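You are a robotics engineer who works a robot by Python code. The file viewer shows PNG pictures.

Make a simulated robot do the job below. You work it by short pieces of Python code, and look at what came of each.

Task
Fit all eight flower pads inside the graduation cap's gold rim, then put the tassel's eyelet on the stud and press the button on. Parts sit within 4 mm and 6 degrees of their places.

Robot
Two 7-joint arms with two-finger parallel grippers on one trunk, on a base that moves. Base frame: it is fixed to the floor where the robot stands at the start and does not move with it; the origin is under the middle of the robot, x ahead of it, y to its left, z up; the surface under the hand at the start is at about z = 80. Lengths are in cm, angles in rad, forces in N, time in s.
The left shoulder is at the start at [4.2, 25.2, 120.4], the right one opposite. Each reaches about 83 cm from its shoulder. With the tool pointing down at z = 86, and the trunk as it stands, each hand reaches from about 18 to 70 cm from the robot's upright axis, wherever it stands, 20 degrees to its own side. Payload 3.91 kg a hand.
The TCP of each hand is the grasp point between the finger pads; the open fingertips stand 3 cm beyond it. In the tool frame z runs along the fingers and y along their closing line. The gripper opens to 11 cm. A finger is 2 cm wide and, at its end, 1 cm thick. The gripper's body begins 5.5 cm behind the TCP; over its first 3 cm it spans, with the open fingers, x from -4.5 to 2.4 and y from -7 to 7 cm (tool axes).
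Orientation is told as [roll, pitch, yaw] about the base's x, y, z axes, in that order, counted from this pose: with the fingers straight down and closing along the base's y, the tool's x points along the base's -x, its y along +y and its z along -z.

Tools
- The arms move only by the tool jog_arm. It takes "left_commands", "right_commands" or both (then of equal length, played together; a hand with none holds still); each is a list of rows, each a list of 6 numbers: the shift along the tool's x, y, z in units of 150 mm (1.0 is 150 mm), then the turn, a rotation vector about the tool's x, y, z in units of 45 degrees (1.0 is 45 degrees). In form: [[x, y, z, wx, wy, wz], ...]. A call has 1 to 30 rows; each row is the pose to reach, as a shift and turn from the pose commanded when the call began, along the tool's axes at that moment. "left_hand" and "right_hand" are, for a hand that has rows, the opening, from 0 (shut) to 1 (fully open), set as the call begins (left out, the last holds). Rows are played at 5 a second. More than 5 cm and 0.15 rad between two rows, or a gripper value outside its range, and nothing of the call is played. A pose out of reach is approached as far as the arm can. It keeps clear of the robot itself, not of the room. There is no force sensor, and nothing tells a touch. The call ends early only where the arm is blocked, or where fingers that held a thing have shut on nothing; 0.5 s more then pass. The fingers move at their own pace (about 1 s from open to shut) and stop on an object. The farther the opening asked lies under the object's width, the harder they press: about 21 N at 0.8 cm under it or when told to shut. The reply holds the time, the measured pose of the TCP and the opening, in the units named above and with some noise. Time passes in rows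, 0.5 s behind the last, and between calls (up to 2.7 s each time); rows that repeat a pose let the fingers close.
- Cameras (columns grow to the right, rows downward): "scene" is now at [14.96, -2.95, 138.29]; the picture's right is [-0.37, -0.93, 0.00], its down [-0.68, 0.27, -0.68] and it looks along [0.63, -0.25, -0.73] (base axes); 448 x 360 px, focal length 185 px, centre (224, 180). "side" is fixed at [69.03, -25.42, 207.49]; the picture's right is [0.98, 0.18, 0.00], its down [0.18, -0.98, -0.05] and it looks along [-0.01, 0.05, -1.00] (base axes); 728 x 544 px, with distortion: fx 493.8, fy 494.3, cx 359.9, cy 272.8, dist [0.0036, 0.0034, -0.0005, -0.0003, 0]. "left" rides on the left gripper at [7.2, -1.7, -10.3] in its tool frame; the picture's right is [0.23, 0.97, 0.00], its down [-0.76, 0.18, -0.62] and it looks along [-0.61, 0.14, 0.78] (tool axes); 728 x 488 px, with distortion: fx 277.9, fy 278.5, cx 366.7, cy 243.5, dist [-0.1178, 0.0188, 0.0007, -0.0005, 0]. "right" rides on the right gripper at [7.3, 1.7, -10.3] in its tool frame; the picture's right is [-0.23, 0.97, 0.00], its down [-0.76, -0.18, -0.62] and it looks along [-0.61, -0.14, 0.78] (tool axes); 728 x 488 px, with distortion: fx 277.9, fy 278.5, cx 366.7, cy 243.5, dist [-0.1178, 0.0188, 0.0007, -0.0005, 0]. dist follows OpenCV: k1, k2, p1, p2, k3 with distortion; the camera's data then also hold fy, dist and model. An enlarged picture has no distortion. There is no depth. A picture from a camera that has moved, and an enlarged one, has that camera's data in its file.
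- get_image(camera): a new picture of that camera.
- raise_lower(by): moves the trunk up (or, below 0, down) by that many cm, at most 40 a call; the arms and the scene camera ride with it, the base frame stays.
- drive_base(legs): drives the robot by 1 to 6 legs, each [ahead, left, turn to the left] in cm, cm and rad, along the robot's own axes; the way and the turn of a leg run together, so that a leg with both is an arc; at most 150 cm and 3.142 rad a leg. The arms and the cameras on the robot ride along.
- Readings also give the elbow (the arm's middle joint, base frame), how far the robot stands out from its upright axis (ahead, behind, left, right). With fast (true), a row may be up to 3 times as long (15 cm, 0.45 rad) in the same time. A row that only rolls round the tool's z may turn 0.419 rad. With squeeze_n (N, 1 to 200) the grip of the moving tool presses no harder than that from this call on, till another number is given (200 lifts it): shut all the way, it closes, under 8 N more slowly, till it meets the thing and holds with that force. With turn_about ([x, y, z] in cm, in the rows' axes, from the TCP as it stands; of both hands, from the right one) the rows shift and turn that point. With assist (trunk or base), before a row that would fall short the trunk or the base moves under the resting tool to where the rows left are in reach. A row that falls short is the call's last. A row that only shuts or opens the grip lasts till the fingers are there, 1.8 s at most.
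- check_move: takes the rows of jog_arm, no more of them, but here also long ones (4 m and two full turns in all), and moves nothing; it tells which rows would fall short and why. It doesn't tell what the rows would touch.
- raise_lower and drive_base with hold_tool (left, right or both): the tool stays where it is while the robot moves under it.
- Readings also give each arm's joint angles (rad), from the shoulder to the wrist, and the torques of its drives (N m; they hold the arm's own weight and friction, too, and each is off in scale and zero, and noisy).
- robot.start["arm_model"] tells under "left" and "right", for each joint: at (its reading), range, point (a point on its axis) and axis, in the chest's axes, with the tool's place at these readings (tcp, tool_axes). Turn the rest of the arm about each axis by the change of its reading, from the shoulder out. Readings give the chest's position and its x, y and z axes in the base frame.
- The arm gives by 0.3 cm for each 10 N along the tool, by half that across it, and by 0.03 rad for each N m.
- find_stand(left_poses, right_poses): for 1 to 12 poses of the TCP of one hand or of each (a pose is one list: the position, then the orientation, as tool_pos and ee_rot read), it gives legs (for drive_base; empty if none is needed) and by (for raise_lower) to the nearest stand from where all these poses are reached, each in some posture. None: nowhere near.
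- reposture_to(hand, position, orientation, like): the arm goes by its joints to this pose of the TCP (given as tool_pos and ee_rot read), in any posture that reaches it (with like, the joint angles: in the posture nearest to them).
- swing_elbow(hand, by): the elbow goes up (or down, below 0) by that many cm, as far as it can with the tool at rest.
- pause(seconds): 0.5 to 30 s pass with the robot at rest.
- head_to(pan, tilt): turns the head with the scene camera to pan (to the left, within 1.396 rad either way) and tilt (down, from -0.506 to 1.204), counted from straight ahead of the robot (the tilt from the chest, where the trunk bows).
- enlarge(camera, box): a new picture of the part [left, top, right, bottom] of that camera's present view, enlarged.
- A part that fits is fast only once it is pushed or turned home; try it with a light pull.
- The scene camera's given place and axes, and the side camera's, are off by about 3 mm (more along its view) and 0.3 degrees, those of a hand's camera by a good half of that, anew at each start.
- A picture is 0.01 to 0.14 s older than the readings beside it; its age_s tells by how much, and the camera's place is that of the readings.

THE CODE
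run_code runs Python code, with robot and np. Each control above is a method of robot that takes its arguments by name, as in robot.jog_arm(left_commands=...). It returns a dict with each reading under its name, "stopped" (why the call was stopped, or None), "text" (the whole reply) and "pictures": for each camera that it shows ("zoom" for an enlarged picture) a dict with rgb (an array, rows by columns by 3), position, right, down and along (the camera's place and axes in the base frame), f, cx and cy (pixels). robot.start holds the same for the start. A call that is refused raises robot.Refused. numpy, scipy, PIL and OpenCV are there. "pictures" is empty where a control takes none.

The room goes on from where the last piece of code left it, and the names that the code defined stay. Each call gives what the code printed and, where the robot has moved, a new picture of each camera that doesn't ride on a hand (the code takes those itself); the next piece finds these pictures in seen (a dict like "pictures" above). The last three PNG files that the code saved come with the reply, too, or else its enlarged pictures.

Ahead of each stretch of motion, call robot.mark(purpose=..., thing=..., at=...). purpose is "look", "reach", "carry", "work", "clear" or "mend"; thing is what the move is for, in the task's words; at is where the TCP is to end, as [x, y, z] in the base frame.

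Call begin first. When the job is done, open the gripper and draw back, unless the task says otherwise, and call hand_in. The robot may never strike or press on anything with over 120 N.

Request:
begin()

```text
The code runs in /workdir/runs/start0.
time_s: 0.0
left_tool_pos: [43.13, -2.88, 112.93]
left_ee_rot: [0.0, 0.001, -0.001]
left_finger_gap: 11.01
left_joint angles: [2.103, 0.145, -1.468, 1.581, 1.773, -1.7, 1.461]
left_joint torques: [15.76, -0.04, 8.21, -0.94, -0.13, 0.15, 0.17]
left_elbow: [37.21, 27.32, 127.37]
right_tool_pos: [40.42, -44.24, 109.56]
right_ee_rot: [-0.003, -0.001, 0.0]
right_finger_gap: 11.0
right_joint angles: [0.073, 2.337, -0.024, 1.922, 2.229, -1.063, 0.271]
right_joint torques: [11.18, 12.06, 4.63, -4.38, -0.24, -0.05, -0.15]
right_elbow: [12.94, -49.23, 141.46]
trunk travel left (down, up): [-46.0, 5.4]
robot x, y, heading: [-0.02, -0.23, 0.001]
stands out: [47.8, 28.0, 32.9, 56.8]
chest position: [2.34, -0.05, 120.99]
chest axes: [[0.9457, 0.0, -0.325], [0.0, 1.0, 0.0], [0.325, 0.0, 0.9457]]
head pan, tilt: [-0.379, 0.82]
at 0 s; pictures: scene, side
```

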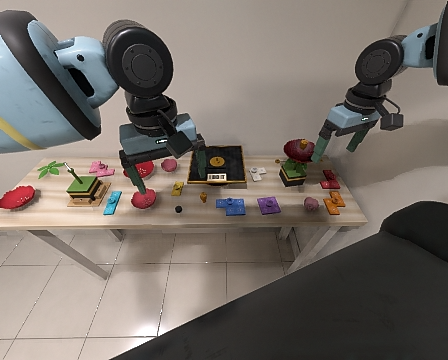

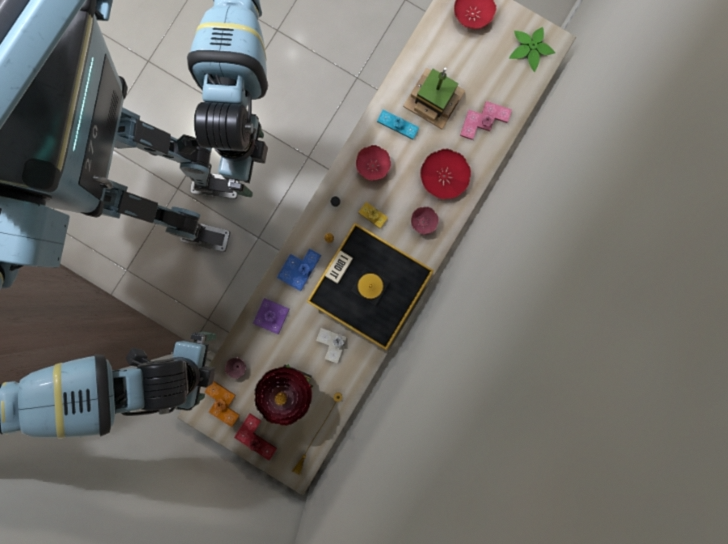

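```python
from PIL import Image
import cv2, json
print(robot.start.keys())
for k,v in robot.start.items():
    if k not in('pictures','text'): print(k,v)
for c,p in robot.start['pictures'].items():
    print(c,{k:(v if k!='rgb' else v.shape) for k,v in p.items()})
def save(p,name,scale=1):
    a=p['rgb'] if isinstance(p,dict) else p
    im=Image.fromarray(np.asarray(a).astype(np.uint8))
    if scale!=1: im=im.resize((int(im.width*scale),int(im.height*scale)),Image.LANCZOS)
    im.save(name)
r=robot.enlarge(camera='side',box=[290,200,450,360]); save(r['pictures']['zoom'],'a.png')
print({k:(v if k!='rgb' else v.shape) for k,v in r['pictures']['zoom'].items()})
print(r['text'])
r=robot.enlarge(camera='side',box=[180,330,360,500]); save(r['pictures']['zoom'],'b.png')
r=robot.enlarge(camera='side',box=[350,60,530,240]); save(r['pictures']['zoom'],'c.png')
```

```text
dict_keys(['stopped', 'text', 'time_s', 'left_tool_pos', 'left_ee_rot', 'left_finger_gap', 'left_joint angles', 'left_joint torques', 'left_elbow', 'right_tool_pos', 'right_ee_rot', 'right_finger_gap', 'right_joint angles', 'right_joint torques', 'right_elbow', 'trunk travel left (down, up)', 'robot x, y, heading', 'stands out', 'chest position', 'chest axes', 'head pan, tilt', 'pictures', 'arm_model'])
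stopped None
time_s 0.0
left_tool_pos [43.13, -2.88, 112.93]
left_ee_rot [0.0, 0.001, -0.001]
left_finger_gap 11.01
left_joint angles [2.103, 0.145, -1.468, 1.581, 1.773, -1.7, 1.461]
left_joint torques [15.76, -0.04, 8.21, -0.94, -0.13, 0.15, 0.17]
left_elbow [37.21, 27.32, 127.37]
right_tool_pos [40.42, -44.24, 109.56]
right_ee_rot [-0.003, -0.001, 0.0]
right_finger_gap 11.0
right_joint angles [0.073, 2.337, -0.024, 1.922, 2.229, -1.063, 0.271]
right_joint torques [11.18, 12.06, 4.63, -4.38, -0.24, -0.05, -0.15]
right_elbow [12.94, -49.23, 141.46]
trunk travel left (down, up) [-46.0, 5.4]
robot x, y, heading [-0.02, -0.23, 0.001]
stands out [47.8, 28.0, 32.9, 56.8]
chest position [2.34, -0.05, 120.99]
chest axes [[0.9457, 0.0, -0.325], [0.0, 1.0, 0.0], [0.325, 0.0, 0.9457]]
head pan, tilt [-0.379, 0.82]
arm_model {'left': {'at': [2.1033, 0.14486, -1.46695, 1.58197, 1.7736, -1.69943, 1.46084], 'range': [[-1.15192, 2.96706], [-0.40143, 2.56563], [-2.56563, 2.56563], [0.03491, 2.51327], [-2.86234, 2.86234], [-2.00713, 2.00713], [-3.00197, 3.00197]], 'point': [[2.0, 18.2, 0.0], [2.0, 25.2, 0.0], [10.51, 26.64, 5.02], [30.58, 27.05, 17.21], [33.75, 17.76, 20.26], [35.04, -2.83, 23.53], [36.82, -2.83, 18.33]], 'axis': [[0.0, -1.0, 0.0], [-0.5077, 0.0, 0.8615], [-0.8525, -0.1444, -0.5024], [0.5179, -0.1025, -0.8493], [-0.0617, 0.9857, -0.1566], [-0.9401, -0.1101, -0.3228], [-0.3247, -0.0001, 0.9458]], 'slides': [False, False, False, False, False, False, False], 'tcp': [41.21, -2.83, 5.56], 'tool_axes': [[-0.9458, -0.0003, -0.3247], [-0.0003, 1.0, 0.0], [0.3247, 0.0001, -0.9458]]}, 'right': {'at': [0.07383, 2.33647, -0.02461, 1.92231, 2.22844, -1.06238, 0.2707], 'range': [[-1.15192, 2.96706], [-0.40143, 2.56563], [-2.56563, 2.56563], [0.03491, 2.51327], [-2.86234, 2.86234], [-2.00713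, 2.00713], [-3.00197, 3.00197]], 'point': [[2.0, -18.2, 0.0], [2.0, -25.2, 0.0], [1.49, -32.4, 6.9], [3.3, -49.24, 23.17], [13.57, -49.01, 23.35], [33.52, -44.16, 19.48], [35.31, -44.17, 14.28]], 'axis': [[0.0, -1.0, 0.0], [-0.9973, 0.0, -0.0737], [-0.0511, -0.7209, 0.6912], [-0.0286, 0.6929, 0.7205], [0.9548, 0.2322, -0.1854], [0.2515, -0.9638, 0.0884], [0.3266, -0.0015, -0.9452]], 'slides': [False, False, False, False, False, False, False], 'tcp': [39.72, -44.19, 1.52], 'tool_axes': [[-0.9452, 0.0008, -0.3266], [0.0013, 1.0, -0.0011], [0.3266, -0.0015, -0.9452]]}}
scene {'position': array([ 14.96,  -2.95, 138.29]), 'right': array([-0.3704, -0.9289,  0.    ]), 'down': array([-0.679 ,  0.2707, -0.6824]), 'along': array([ 0.6339, -0.2527, -0.731 ]), 'f': 185.3, 'cx': 224.0, 'cy': 180.0, 'age_s': 0.04, 'rgb': (360, 448, 3)}
right {'position': array([ 33.03, -42.41, 119.81]), 'right': array([ 0.228 ,  0.9737, -0.0025]), 'down': array([ 0.7609, -0.1766,  0.6244]), 'along': array([ 0.6075, -0.1443, -0.7811]), 'f': 277.9, 'cx': 366.7, 'cy': 243.5, 'fy': 278.5, 'dist': array([-0.1178,  0.0188,  0.0007, -0.0005,  0.    ]), 'model': 'radial', 'age_s': 0.039, 'rgb': (488, 728, 3)}
left {'position': array([ 35.84,  -4.58, 123.29]), 'right': array([-0.2284,  0.9736, -0.0015]), 'down': array([0.7618, 0.1797, 0.6223]), 'along': array([ 0.6062,  0.141 , -0.7827]), 'f': 277.9, 'cx': 366.7, 'cy': 243.5, 'fy': 278.5, 'dist': array([-0.1178,  0.0188,  0.0007, -0.0005,  0.    ]), 'model': 'radial', 'age_s': 0.018, 'rgb': (488, 728, 3)}
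side {'position': array([ 69.03, -25.42, 207.49]), 'right': array([0.9842, 0.177 , 0.    ]), 'down': array([ 0.1767, -0.9829, -0.051 ]), 'along': array([-0.009 ,  0.0502, -0.9987]), 'f': 493.8, 'cx': 359.9, 'cy': 272.8, 'fy': 494.3, 'dist': array([ 0.0036,  0.0034, -0.0005, -0.0003,  0.    ]), 'model': 'radial', 'age_s': 0.075, 'rgb': (544, 728, 3)}
{'position': array([ 69.03, -25.42, 207.49]), 'right': array([0.9842, 0.177 , 0.    ]), 'down': array([ 0.1767, -0.9829, -0.051 ]), 'along': array([-0.009 ,  0.0502, -0.9987]), 'f': 1677.2, 'cx': 329.5, 'cy': 246.7, 'age_s': 0.075, 'rgb': (543, 728, 3)}
3.40 times; it has an f, cx and cy of its own
at 0 s; pictures: a.png, b.png, c.png
```

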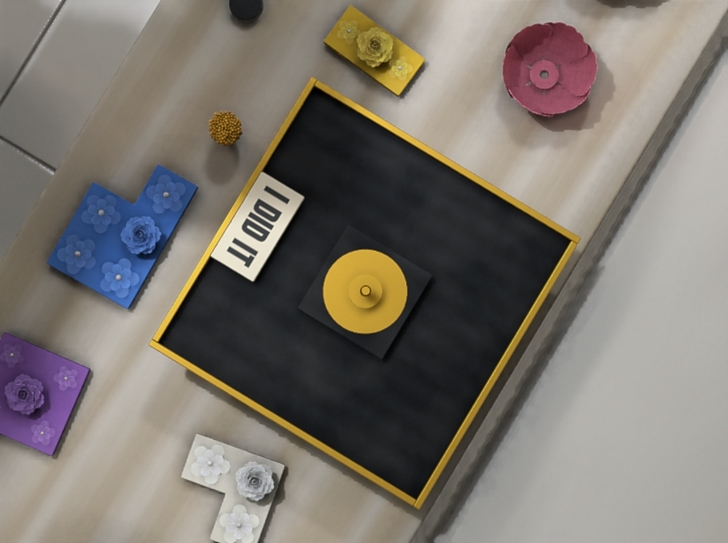

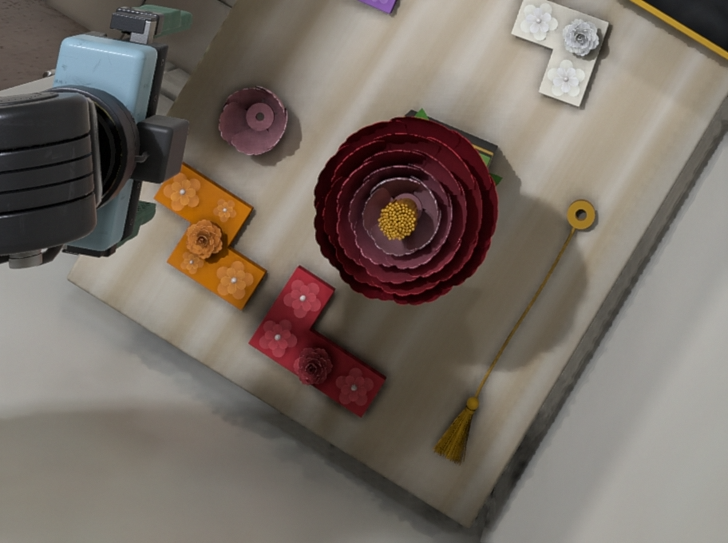

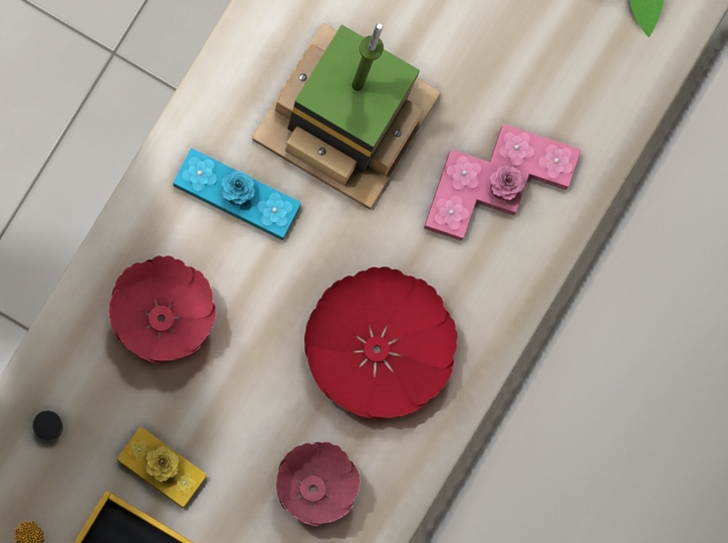

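```python
r=robot.get_image(camera='left'); save(r['pictures']['left'],'a.png',1.5)
r=robot.get_image(camera='right'); save(r['pictures']['right'],'b.png',1.5)
r=robot.enlarge(camera='scene',box=[150,120,370,240]); save(r['pictures']['zoom'],'c.png',2.5)
```

```text
at 0 s; pictures: a.png, b.png, c.png
```

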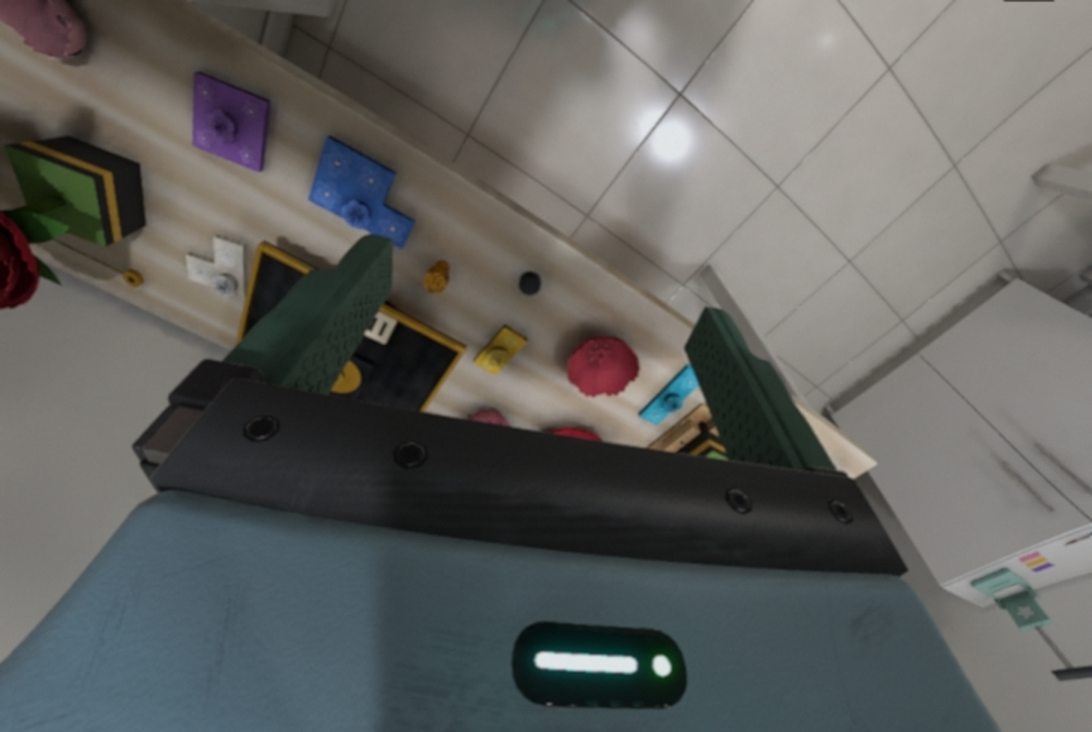

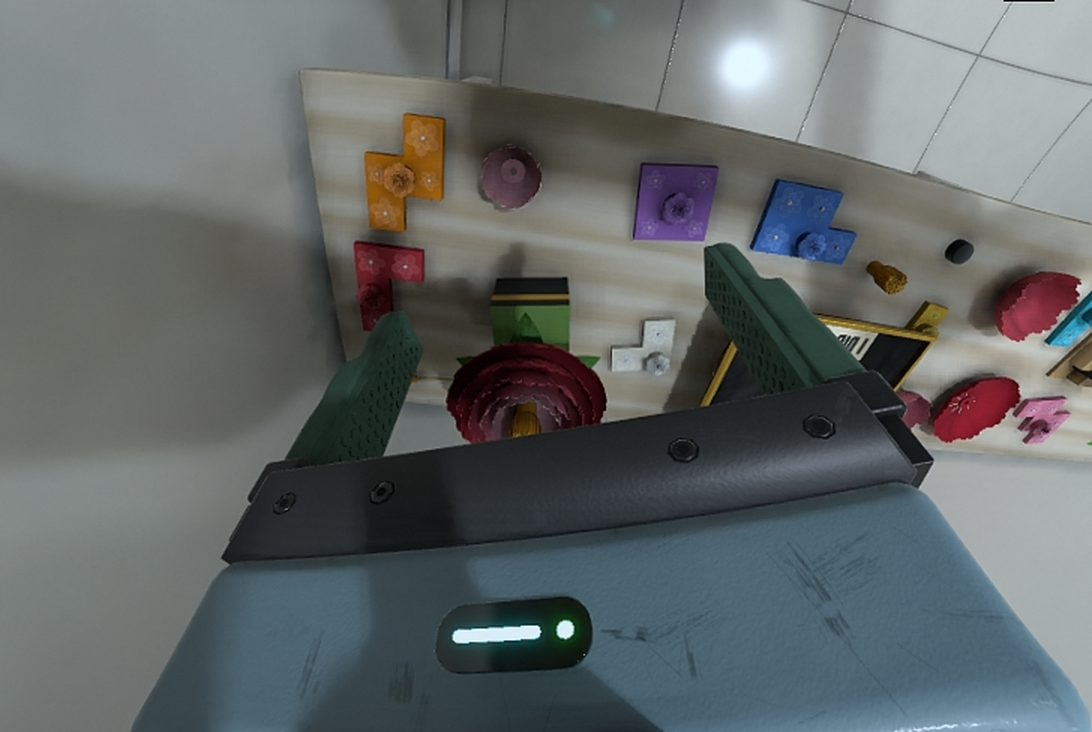

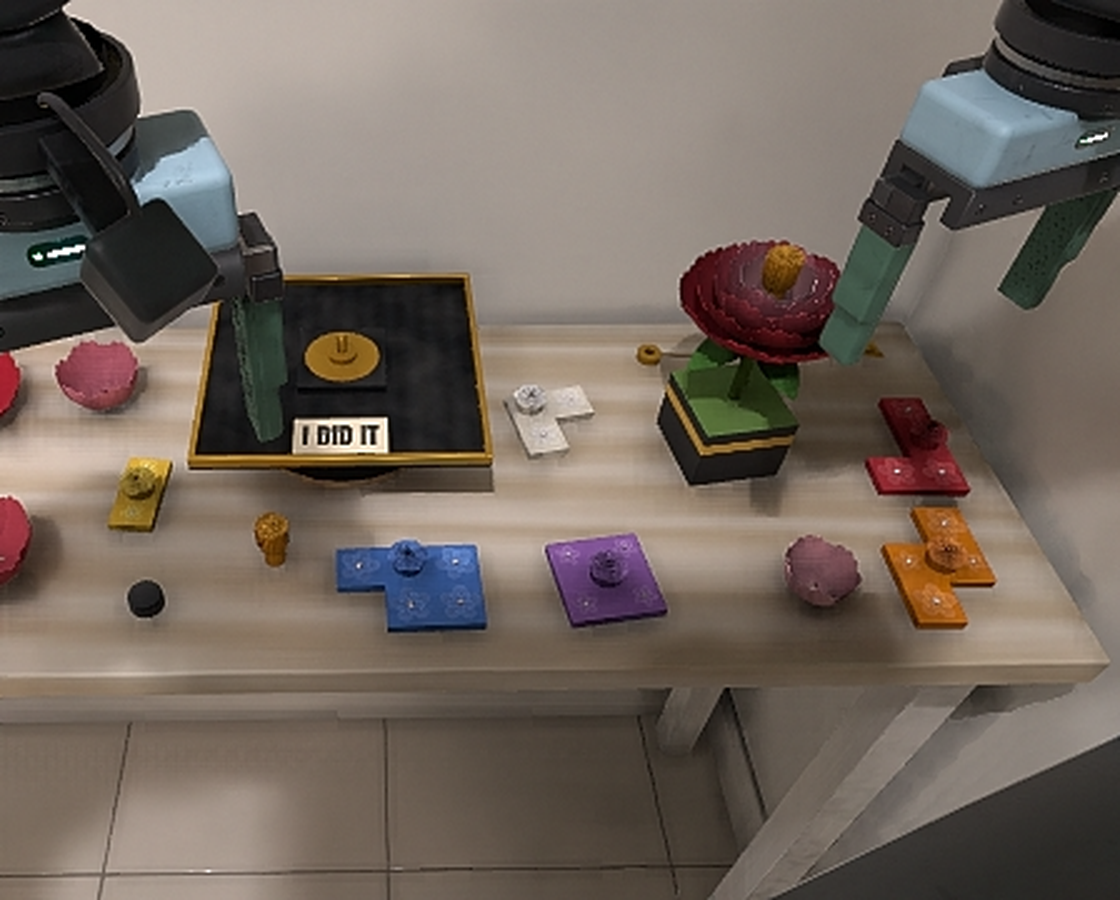

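```python
from scipy.spatial.transform import Rotation as Rot
from scipy.optimize import least_squares
def Kof(p):
    return np.array([[p['f'],0,p['cx']],[0,p.get('fy',p['f']),p['cy']],[0,0,1.]])
def Rof(p):
    R=np.array([p['right'],p['down'],p['along']],float)
    u,s,vt=np.linalg.svd(R); return u@vt
def ray(p,uv):
    uv=np.atleast_2d(np.array(uv,float))
    d=np.array(p['dist'],float) if 'dist' in p and p['dist'] is not None else np.zeros(5)
    n=cv2.undistortPointsIter(uv.reshape(-1,1,2),Kof(p),d,None,None,(cv2.TERM_CRITERIA_COUNT|cv2.TERM_CRITERIA_EPS,100,1e-10)).reshape(-1,2)
    v=np.c_[n,np.ones(len(n))]@Rof(p)
    return v/np.linalg.norm(v,axis=1,keepdims=True)
def onz(p,uv,z):
    v=ray(p,uv); o=np.array(p['position'],float)
    out=o+v*((z-o[2])/v[:,2])[:,None]
    return out[0] if np.ndim(uv)==1 else out
def proj(p,X):
    X=np.array(X,float); one=X.ndim==1; X=np.atleast_2d(X)
    c=(X-np.array(p['position']))@Rof(p).T
    x=c[:,0]/c[:,2]; y=c[:,1]/c[:,2]
    if 'dist' in p and p['dist'] is not None:
        k1,k2,p1,p2,k3=p['dist']; r2=x*x+y*y; f=1+k1*r2+k2*r2*r2+k3*r2**3
        x,y=x*f+2*p1*x*y+p2*(r2+2*x*x), y*f+p1*(r2+2*y*y)+2*p2*x*y
    uv=np.c_[x*p['f']+p['cx'],y*p.get('fy',p['f'])+p['cy']]
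    return uv[0] if one else uv
def tri(obs):
    A=np.zeros((3,3));b=np.zeros(3);rs=[]
    for p,uv in obs:
        v=ray(p,uv)[0];o=np.array(p['position'],float);M=np.eye(3)-np.outer(v,v);A+=M;b+=M@o;rs.append((M,o))
    X=np.linalg.solve(A,b)
    return X,[round(float(np.linalg.norm(M@(X-o))),2) for M,o in rs]
def zoom(cam,box):
    return robot.enlarge(camera=cam,box=[int(round(b)) for b in box])['pictures']['zoom']
side0=robot.start['pictures']['side']; scene0=robot.start['pictures']['scene']
def zside(X,w=121):
    u,v=proj(side0,X); h=w*544/728
    return zoom('side',[u-w/2,v-h/2,u+w/2,v+h/2])
Z={}
Z['capA']=zoom('side',[300,215,421,305]); save(Z['capA'],'a.png',1.5)
Z['capB']=zoom('side',[325,262,446,352]); save(Z['capB'],'b.png',1.5)
Z['capS']=zoom('scene',[180,135,255,195]); save(Z['capS'],'c.png',2.5)
for k in Z: print(k,{a:(b if a!='rgb' else b.shape) for a,b in Z[k].items()})
```

```text
capA {'position': array([ 69.03, -25.42, 207.49]), 'right': array([0.9842, 0.177 , 0.    ]), 'down': array([ 0.1767, -0.9829, -0.051 ]), 'along': array([-0.009 ,  0.0502, -0.9987]), 'f': 2969.7, 'cx': 360.2, 'cy': 348.3, 'age_s': 0.075, 'rgb': (543, 728, 3)}
capB {'position': array([ 69.03, -25.42, 207.49]), 'right': array([0.9842, 0.177 , 0.    ]), 'down': array([ 0.1767, -0.9829, -0.051 ]), 'along': array([-0.009 ,  0.0502, -0.9987]), 'f': 2971.6, 'cx': 209.8, 'cy': 65.8, 'age_s': 0.075, 'rgb': (543, 728, 3)}
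capS {'position': array([ 14.96,  -2.95, 138.29]), 'right': array([-0.3704, -0.9289,  0.    ]), 'down': array([-0.679 ,  0.2707, -0.6824]), 'along': array([ 0.6339, -0.2527, -0.731 ]), 'f': 1106.9, 'cx': 262.8, 'cy': 269.6, 'age_s': 0.04, 'rgb': (360, 448, 3)}
at 0 s; pictures: a.png, b.png, c.png
```

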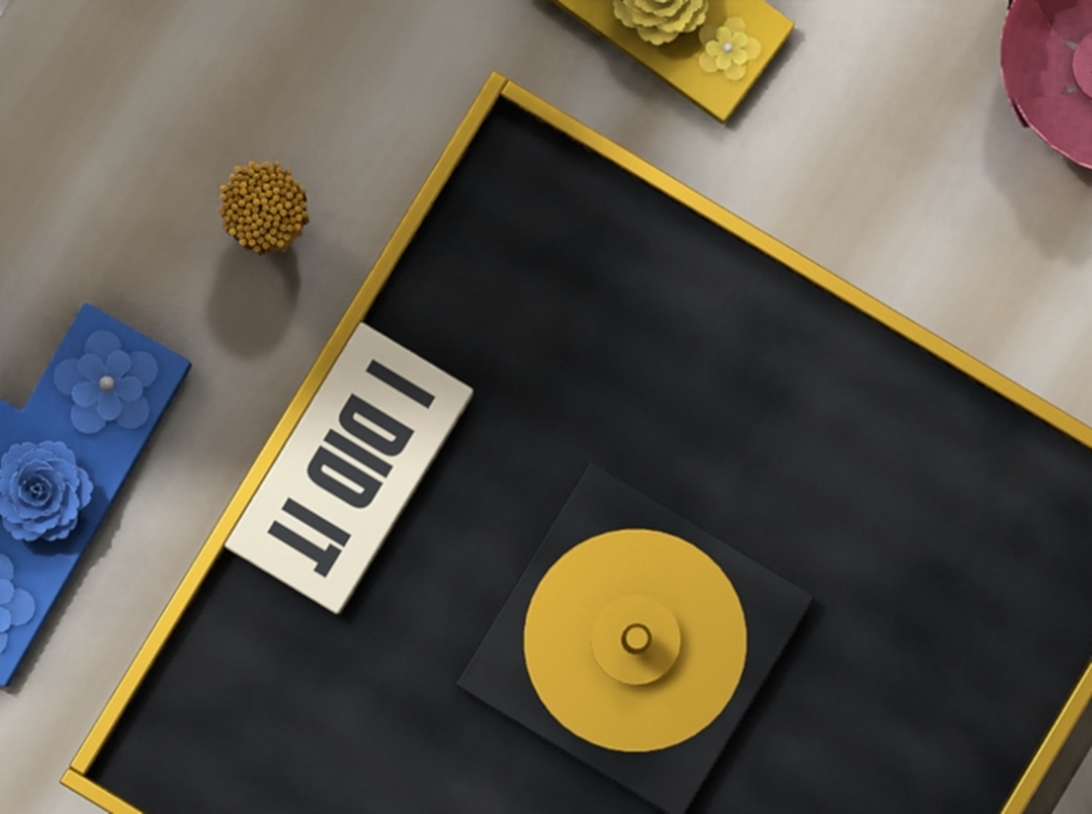

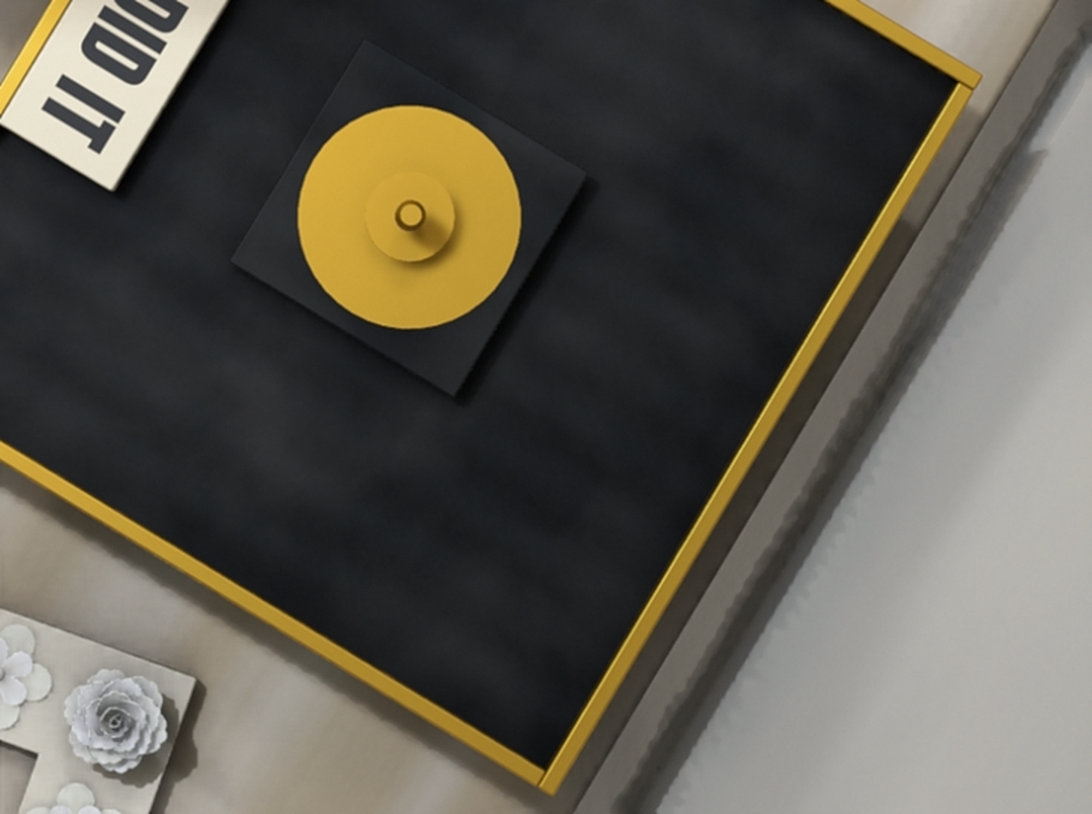

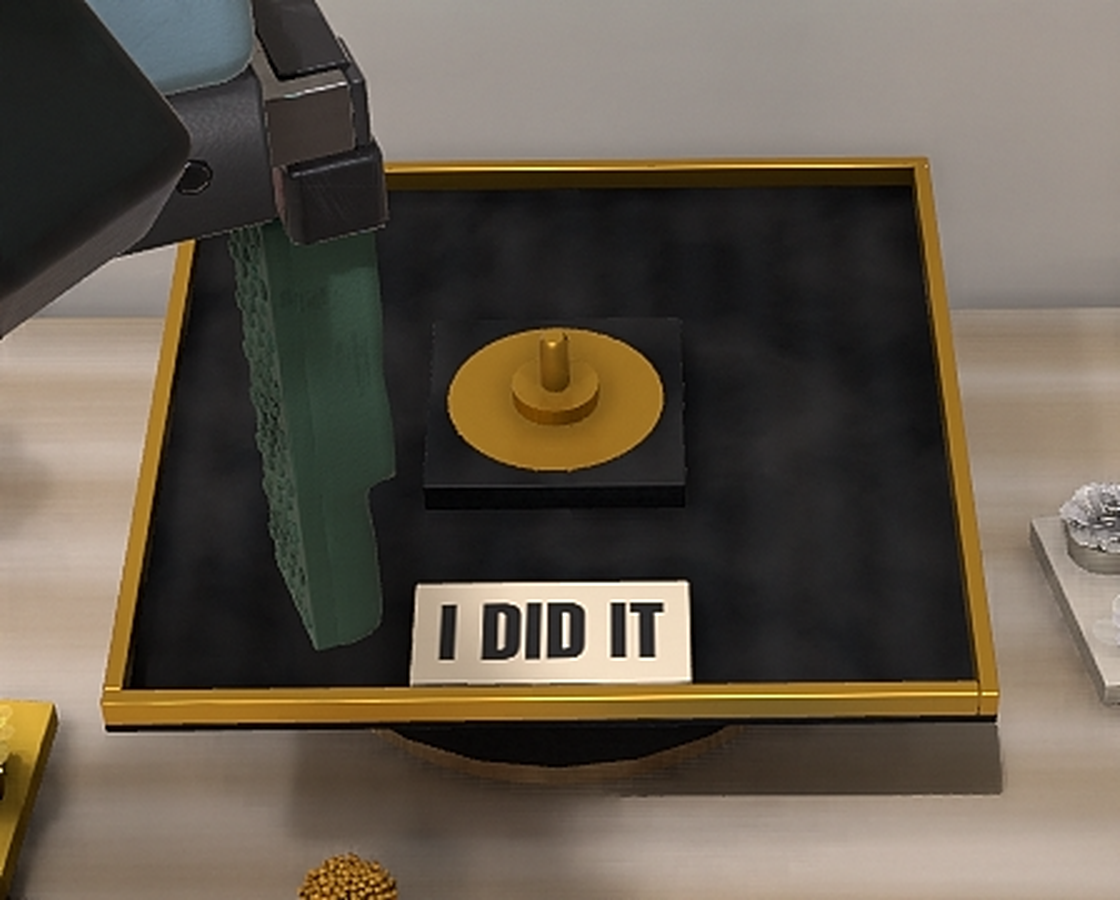

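```python
A=lambda u,v:(Z['capA'],(u/1.5,v/1.5)); B=lambda u,v:(Z['capB'],(u/1.5,v/1.5)); S=lambda u,v:(Z['capS'],(u/2.5,v/2.5))
pts={'nearleft':[A(495,71),S(103,690)],'nearright':[A(60,781),S(998,682)],'farright':[B(553,796),S(928,158)],
'plaqL':[A(473,390),S(416,583)],'plaqR':[A(338,614),S(689,580)],'hubNL':[A(590,464),S(425,487)],'hubNR':[A(458,684),S(686,485)],'hubFR':[B(455,396),S(682,319)],'hubFL':[B(585,174),S(433,322)],'stud':[A(636,638),S(554,337)],'collar':[A(636,640),S(556,385)],'disc':[A(636,640),S(556,398)]}
for k,o in pts.items(): print(k,*tri(o))
Z['blue']=zoom('side',[240,245,361,335]); save(Z['blue'],'a.png',1.5)
Z['blueS']=zoom('scene',[212,165,287,225]); save(Z['blueS'],'b.png',2.5)
Z['btnS']=zoom('scene',[150,165,225,225]); save(Z['btnS'],'c.png',2.5)
```

```text
nearleft [64.52032442 -7.4733495  86.58478119] [0.07, 0.07]
nearright [ 56.32001579 -28.65640342  86.64404305] [0.12, 0.12]
farright [ 77.56300692 -36.87855804  86.14224042] [0.13, 0.13]
plaqL [ 65.4713368  -16.14992829  86.32809083] [0.06, 0.06]
plaqR [ 62.91721426 -22.86278237  86.32852025] [0.11, 0.11]
hubNL [ 68.96987629 -17.56895719  86.27172791] [0.05, 0.05]
hubNR [ 66.45563692 -24.18506691  86.24138919] [0.14, 0.14]
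hubFR [ 73.05691259 -26.7408808   86.25145448] [0.15, 0.15]
hubFL [ 75.53318246 -20.05439658  86.28252073] [0.01, 0.01]
stud [ 70.98492082 -22.11720116  88.6230325 ] [0.09, 0.09]
collar [ 71.02085395 -22.12857643  86.83783786] [0.1, 0.1]
disc [ 71.0285654  -22.11614691  86.35049543] [0.1, 0.1]
at 0 s; pictures: a.png, b.png, c.png
```

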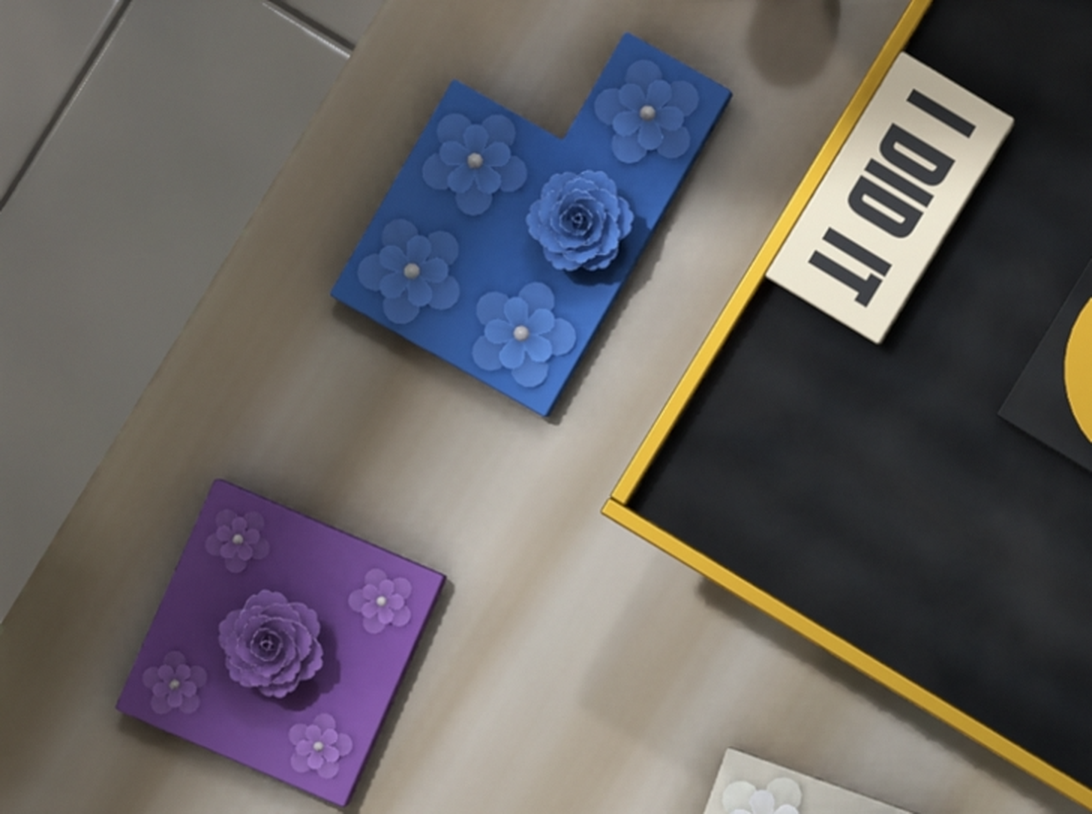

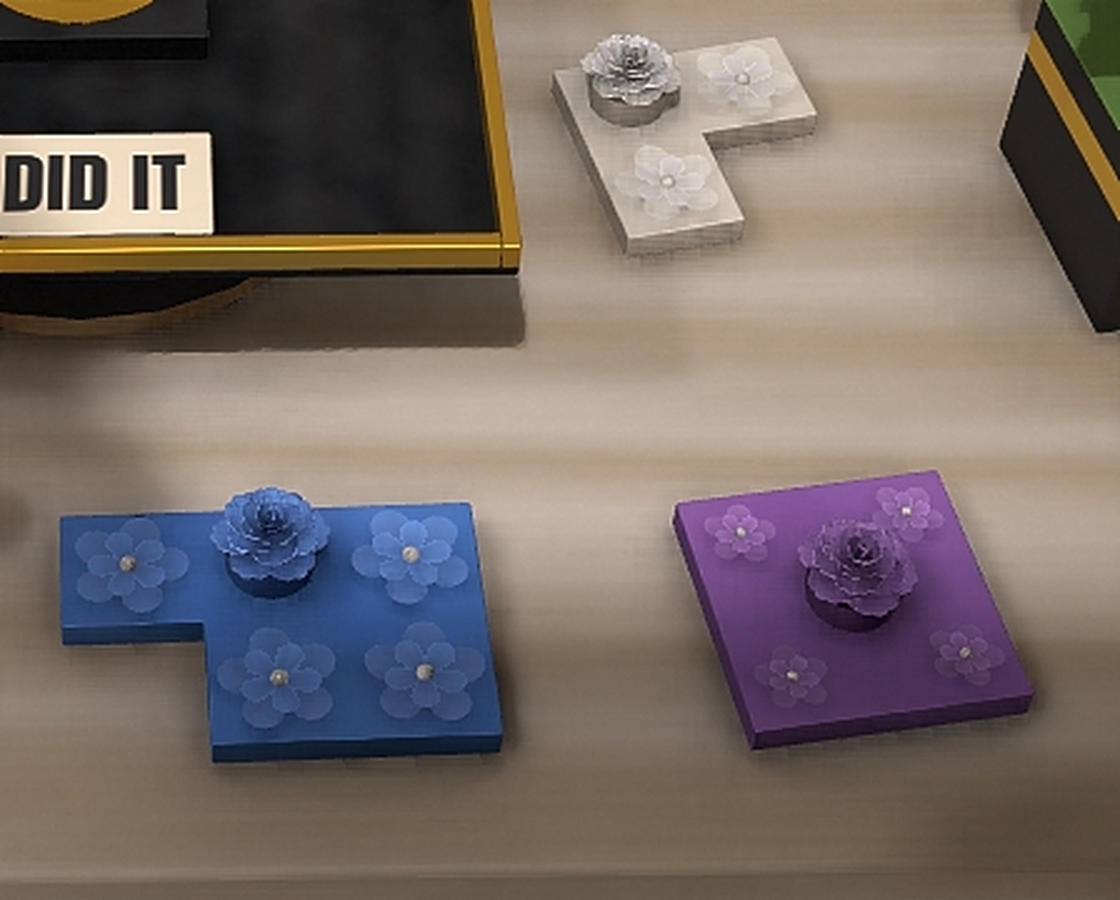

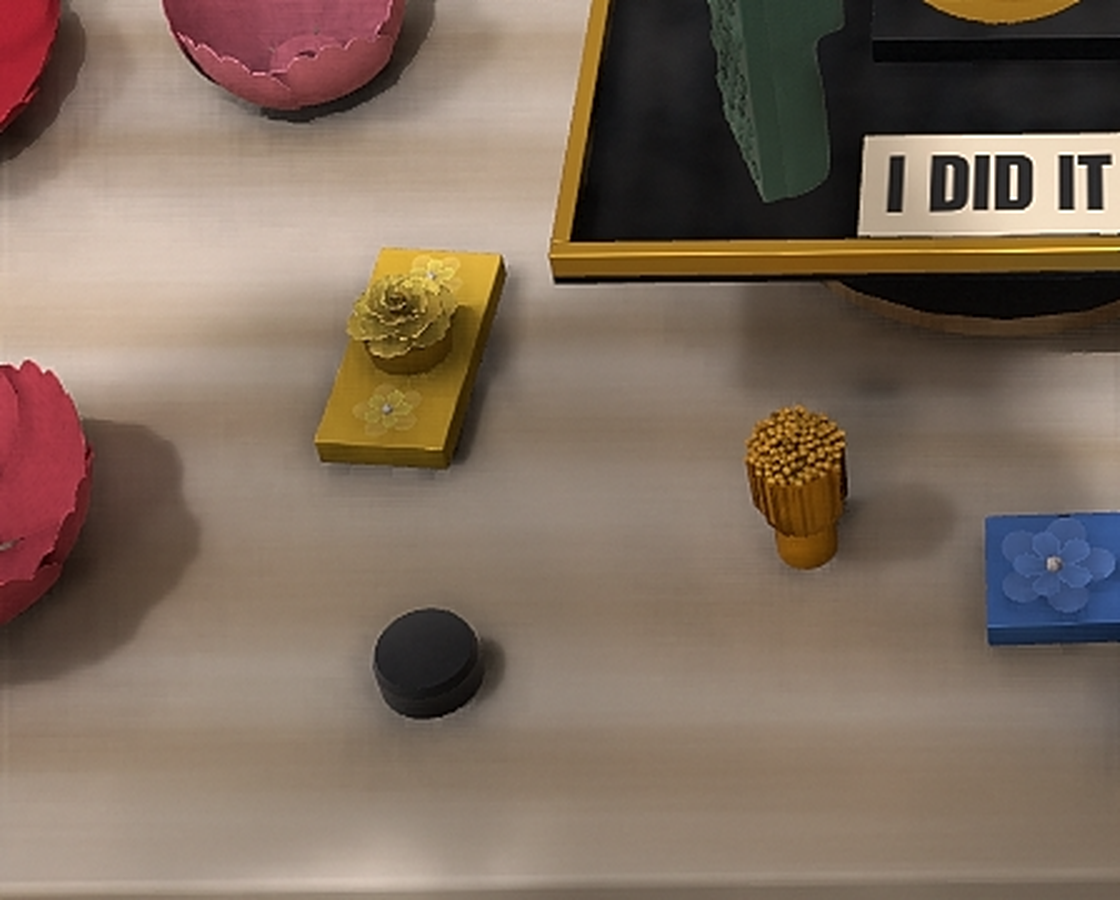

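```python
Z['red']=zoom('side',[190,375,311,465]); save(Z['red'],'a.png',1.5)
Z['tas']=zoom('side',[260,388,381,478]); save(Z['tas'],'b.png',1.5)
Z['tasS']=zoom('scene',[265,140,340,200]); save(Z['tasS'],'c.png',2.5)
```

```text
at 0 s; pictures: a.png, b.png, c.png
```

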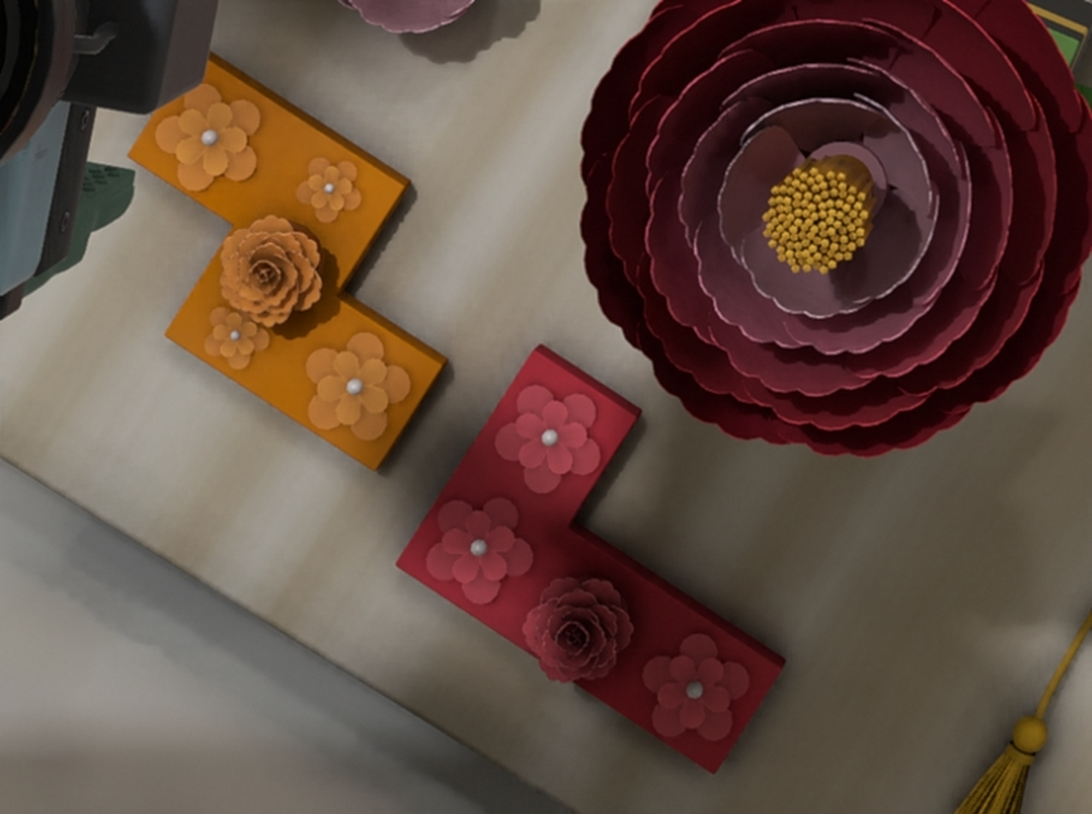

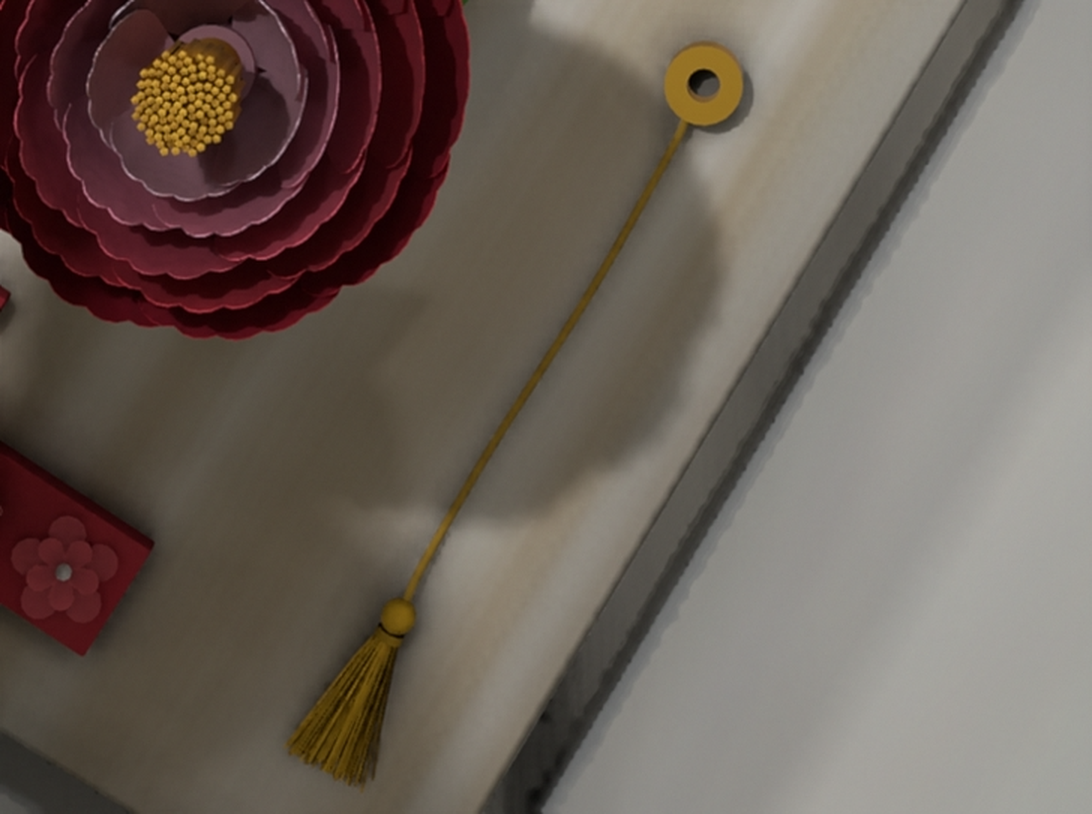

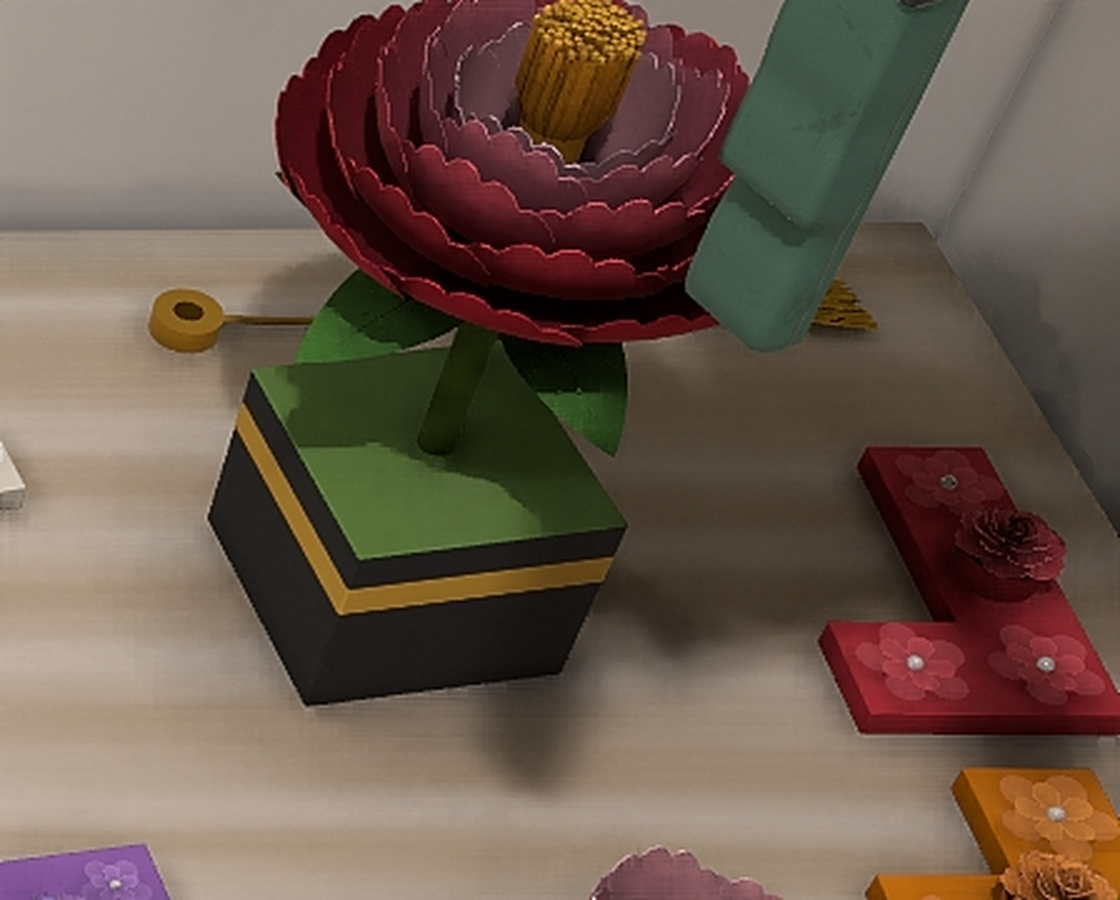

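```python
Z['pink']=zoom('side',[420,80,541,170]); save(Z['pink'],'a.png',1.5)
Z['cyan']=zoom('side',[350,65,471,155]); save(Z['cyan'],'b.png',1.5)
Z['pinkS']=zoom('scene',[58,155,133,220]); save(Z['pinkS'],'c.png',2.5)
```

```text
at 0 s; pictures: a.png, b.png, c.png
```

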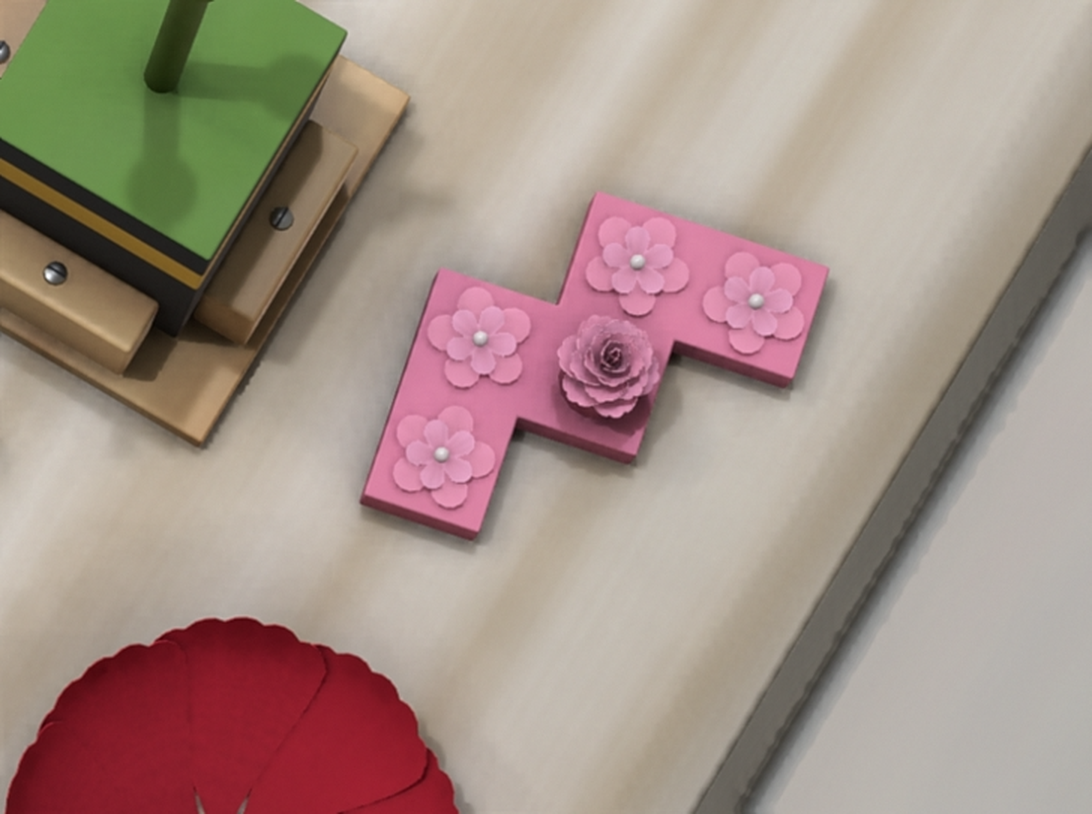

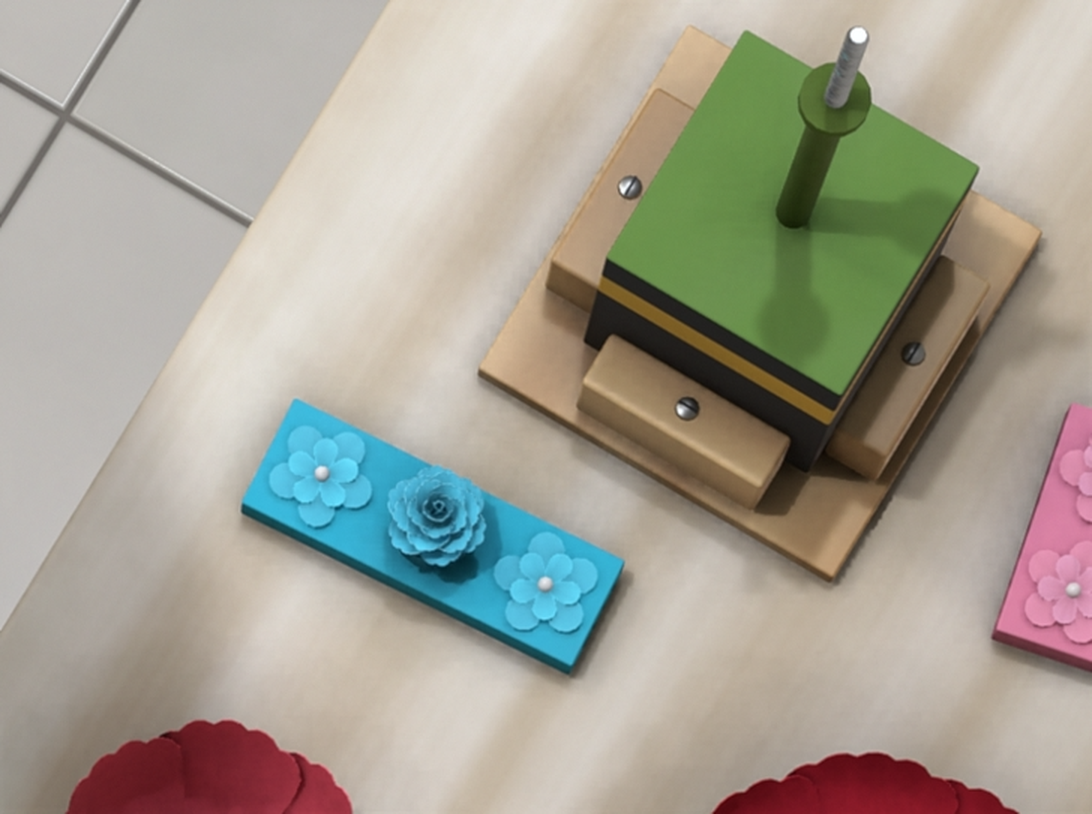

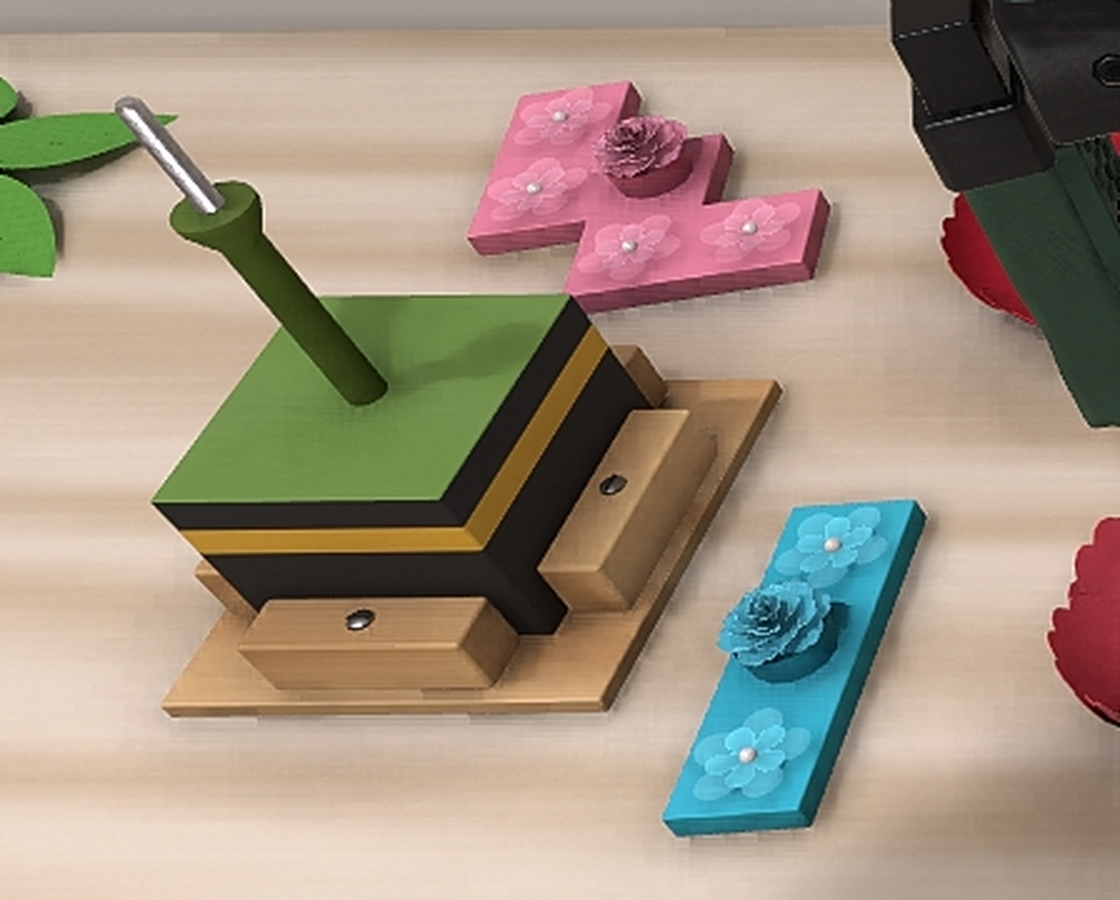

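```python
Z['yellow']=zoom('side',[300,165,421,255]); save(Z['yellow'],'a.png',1.5)
Z['white']=zoom('side',[260,318,381,408]); save(Z['white'],'b.png',1.5)
Z['redS']=zoom('scene',[285,160,360,220]); save(Z['redS'],'c.png',2.5)
```

```text
at 0 s; pictures: a.png, b.png, c.png
```

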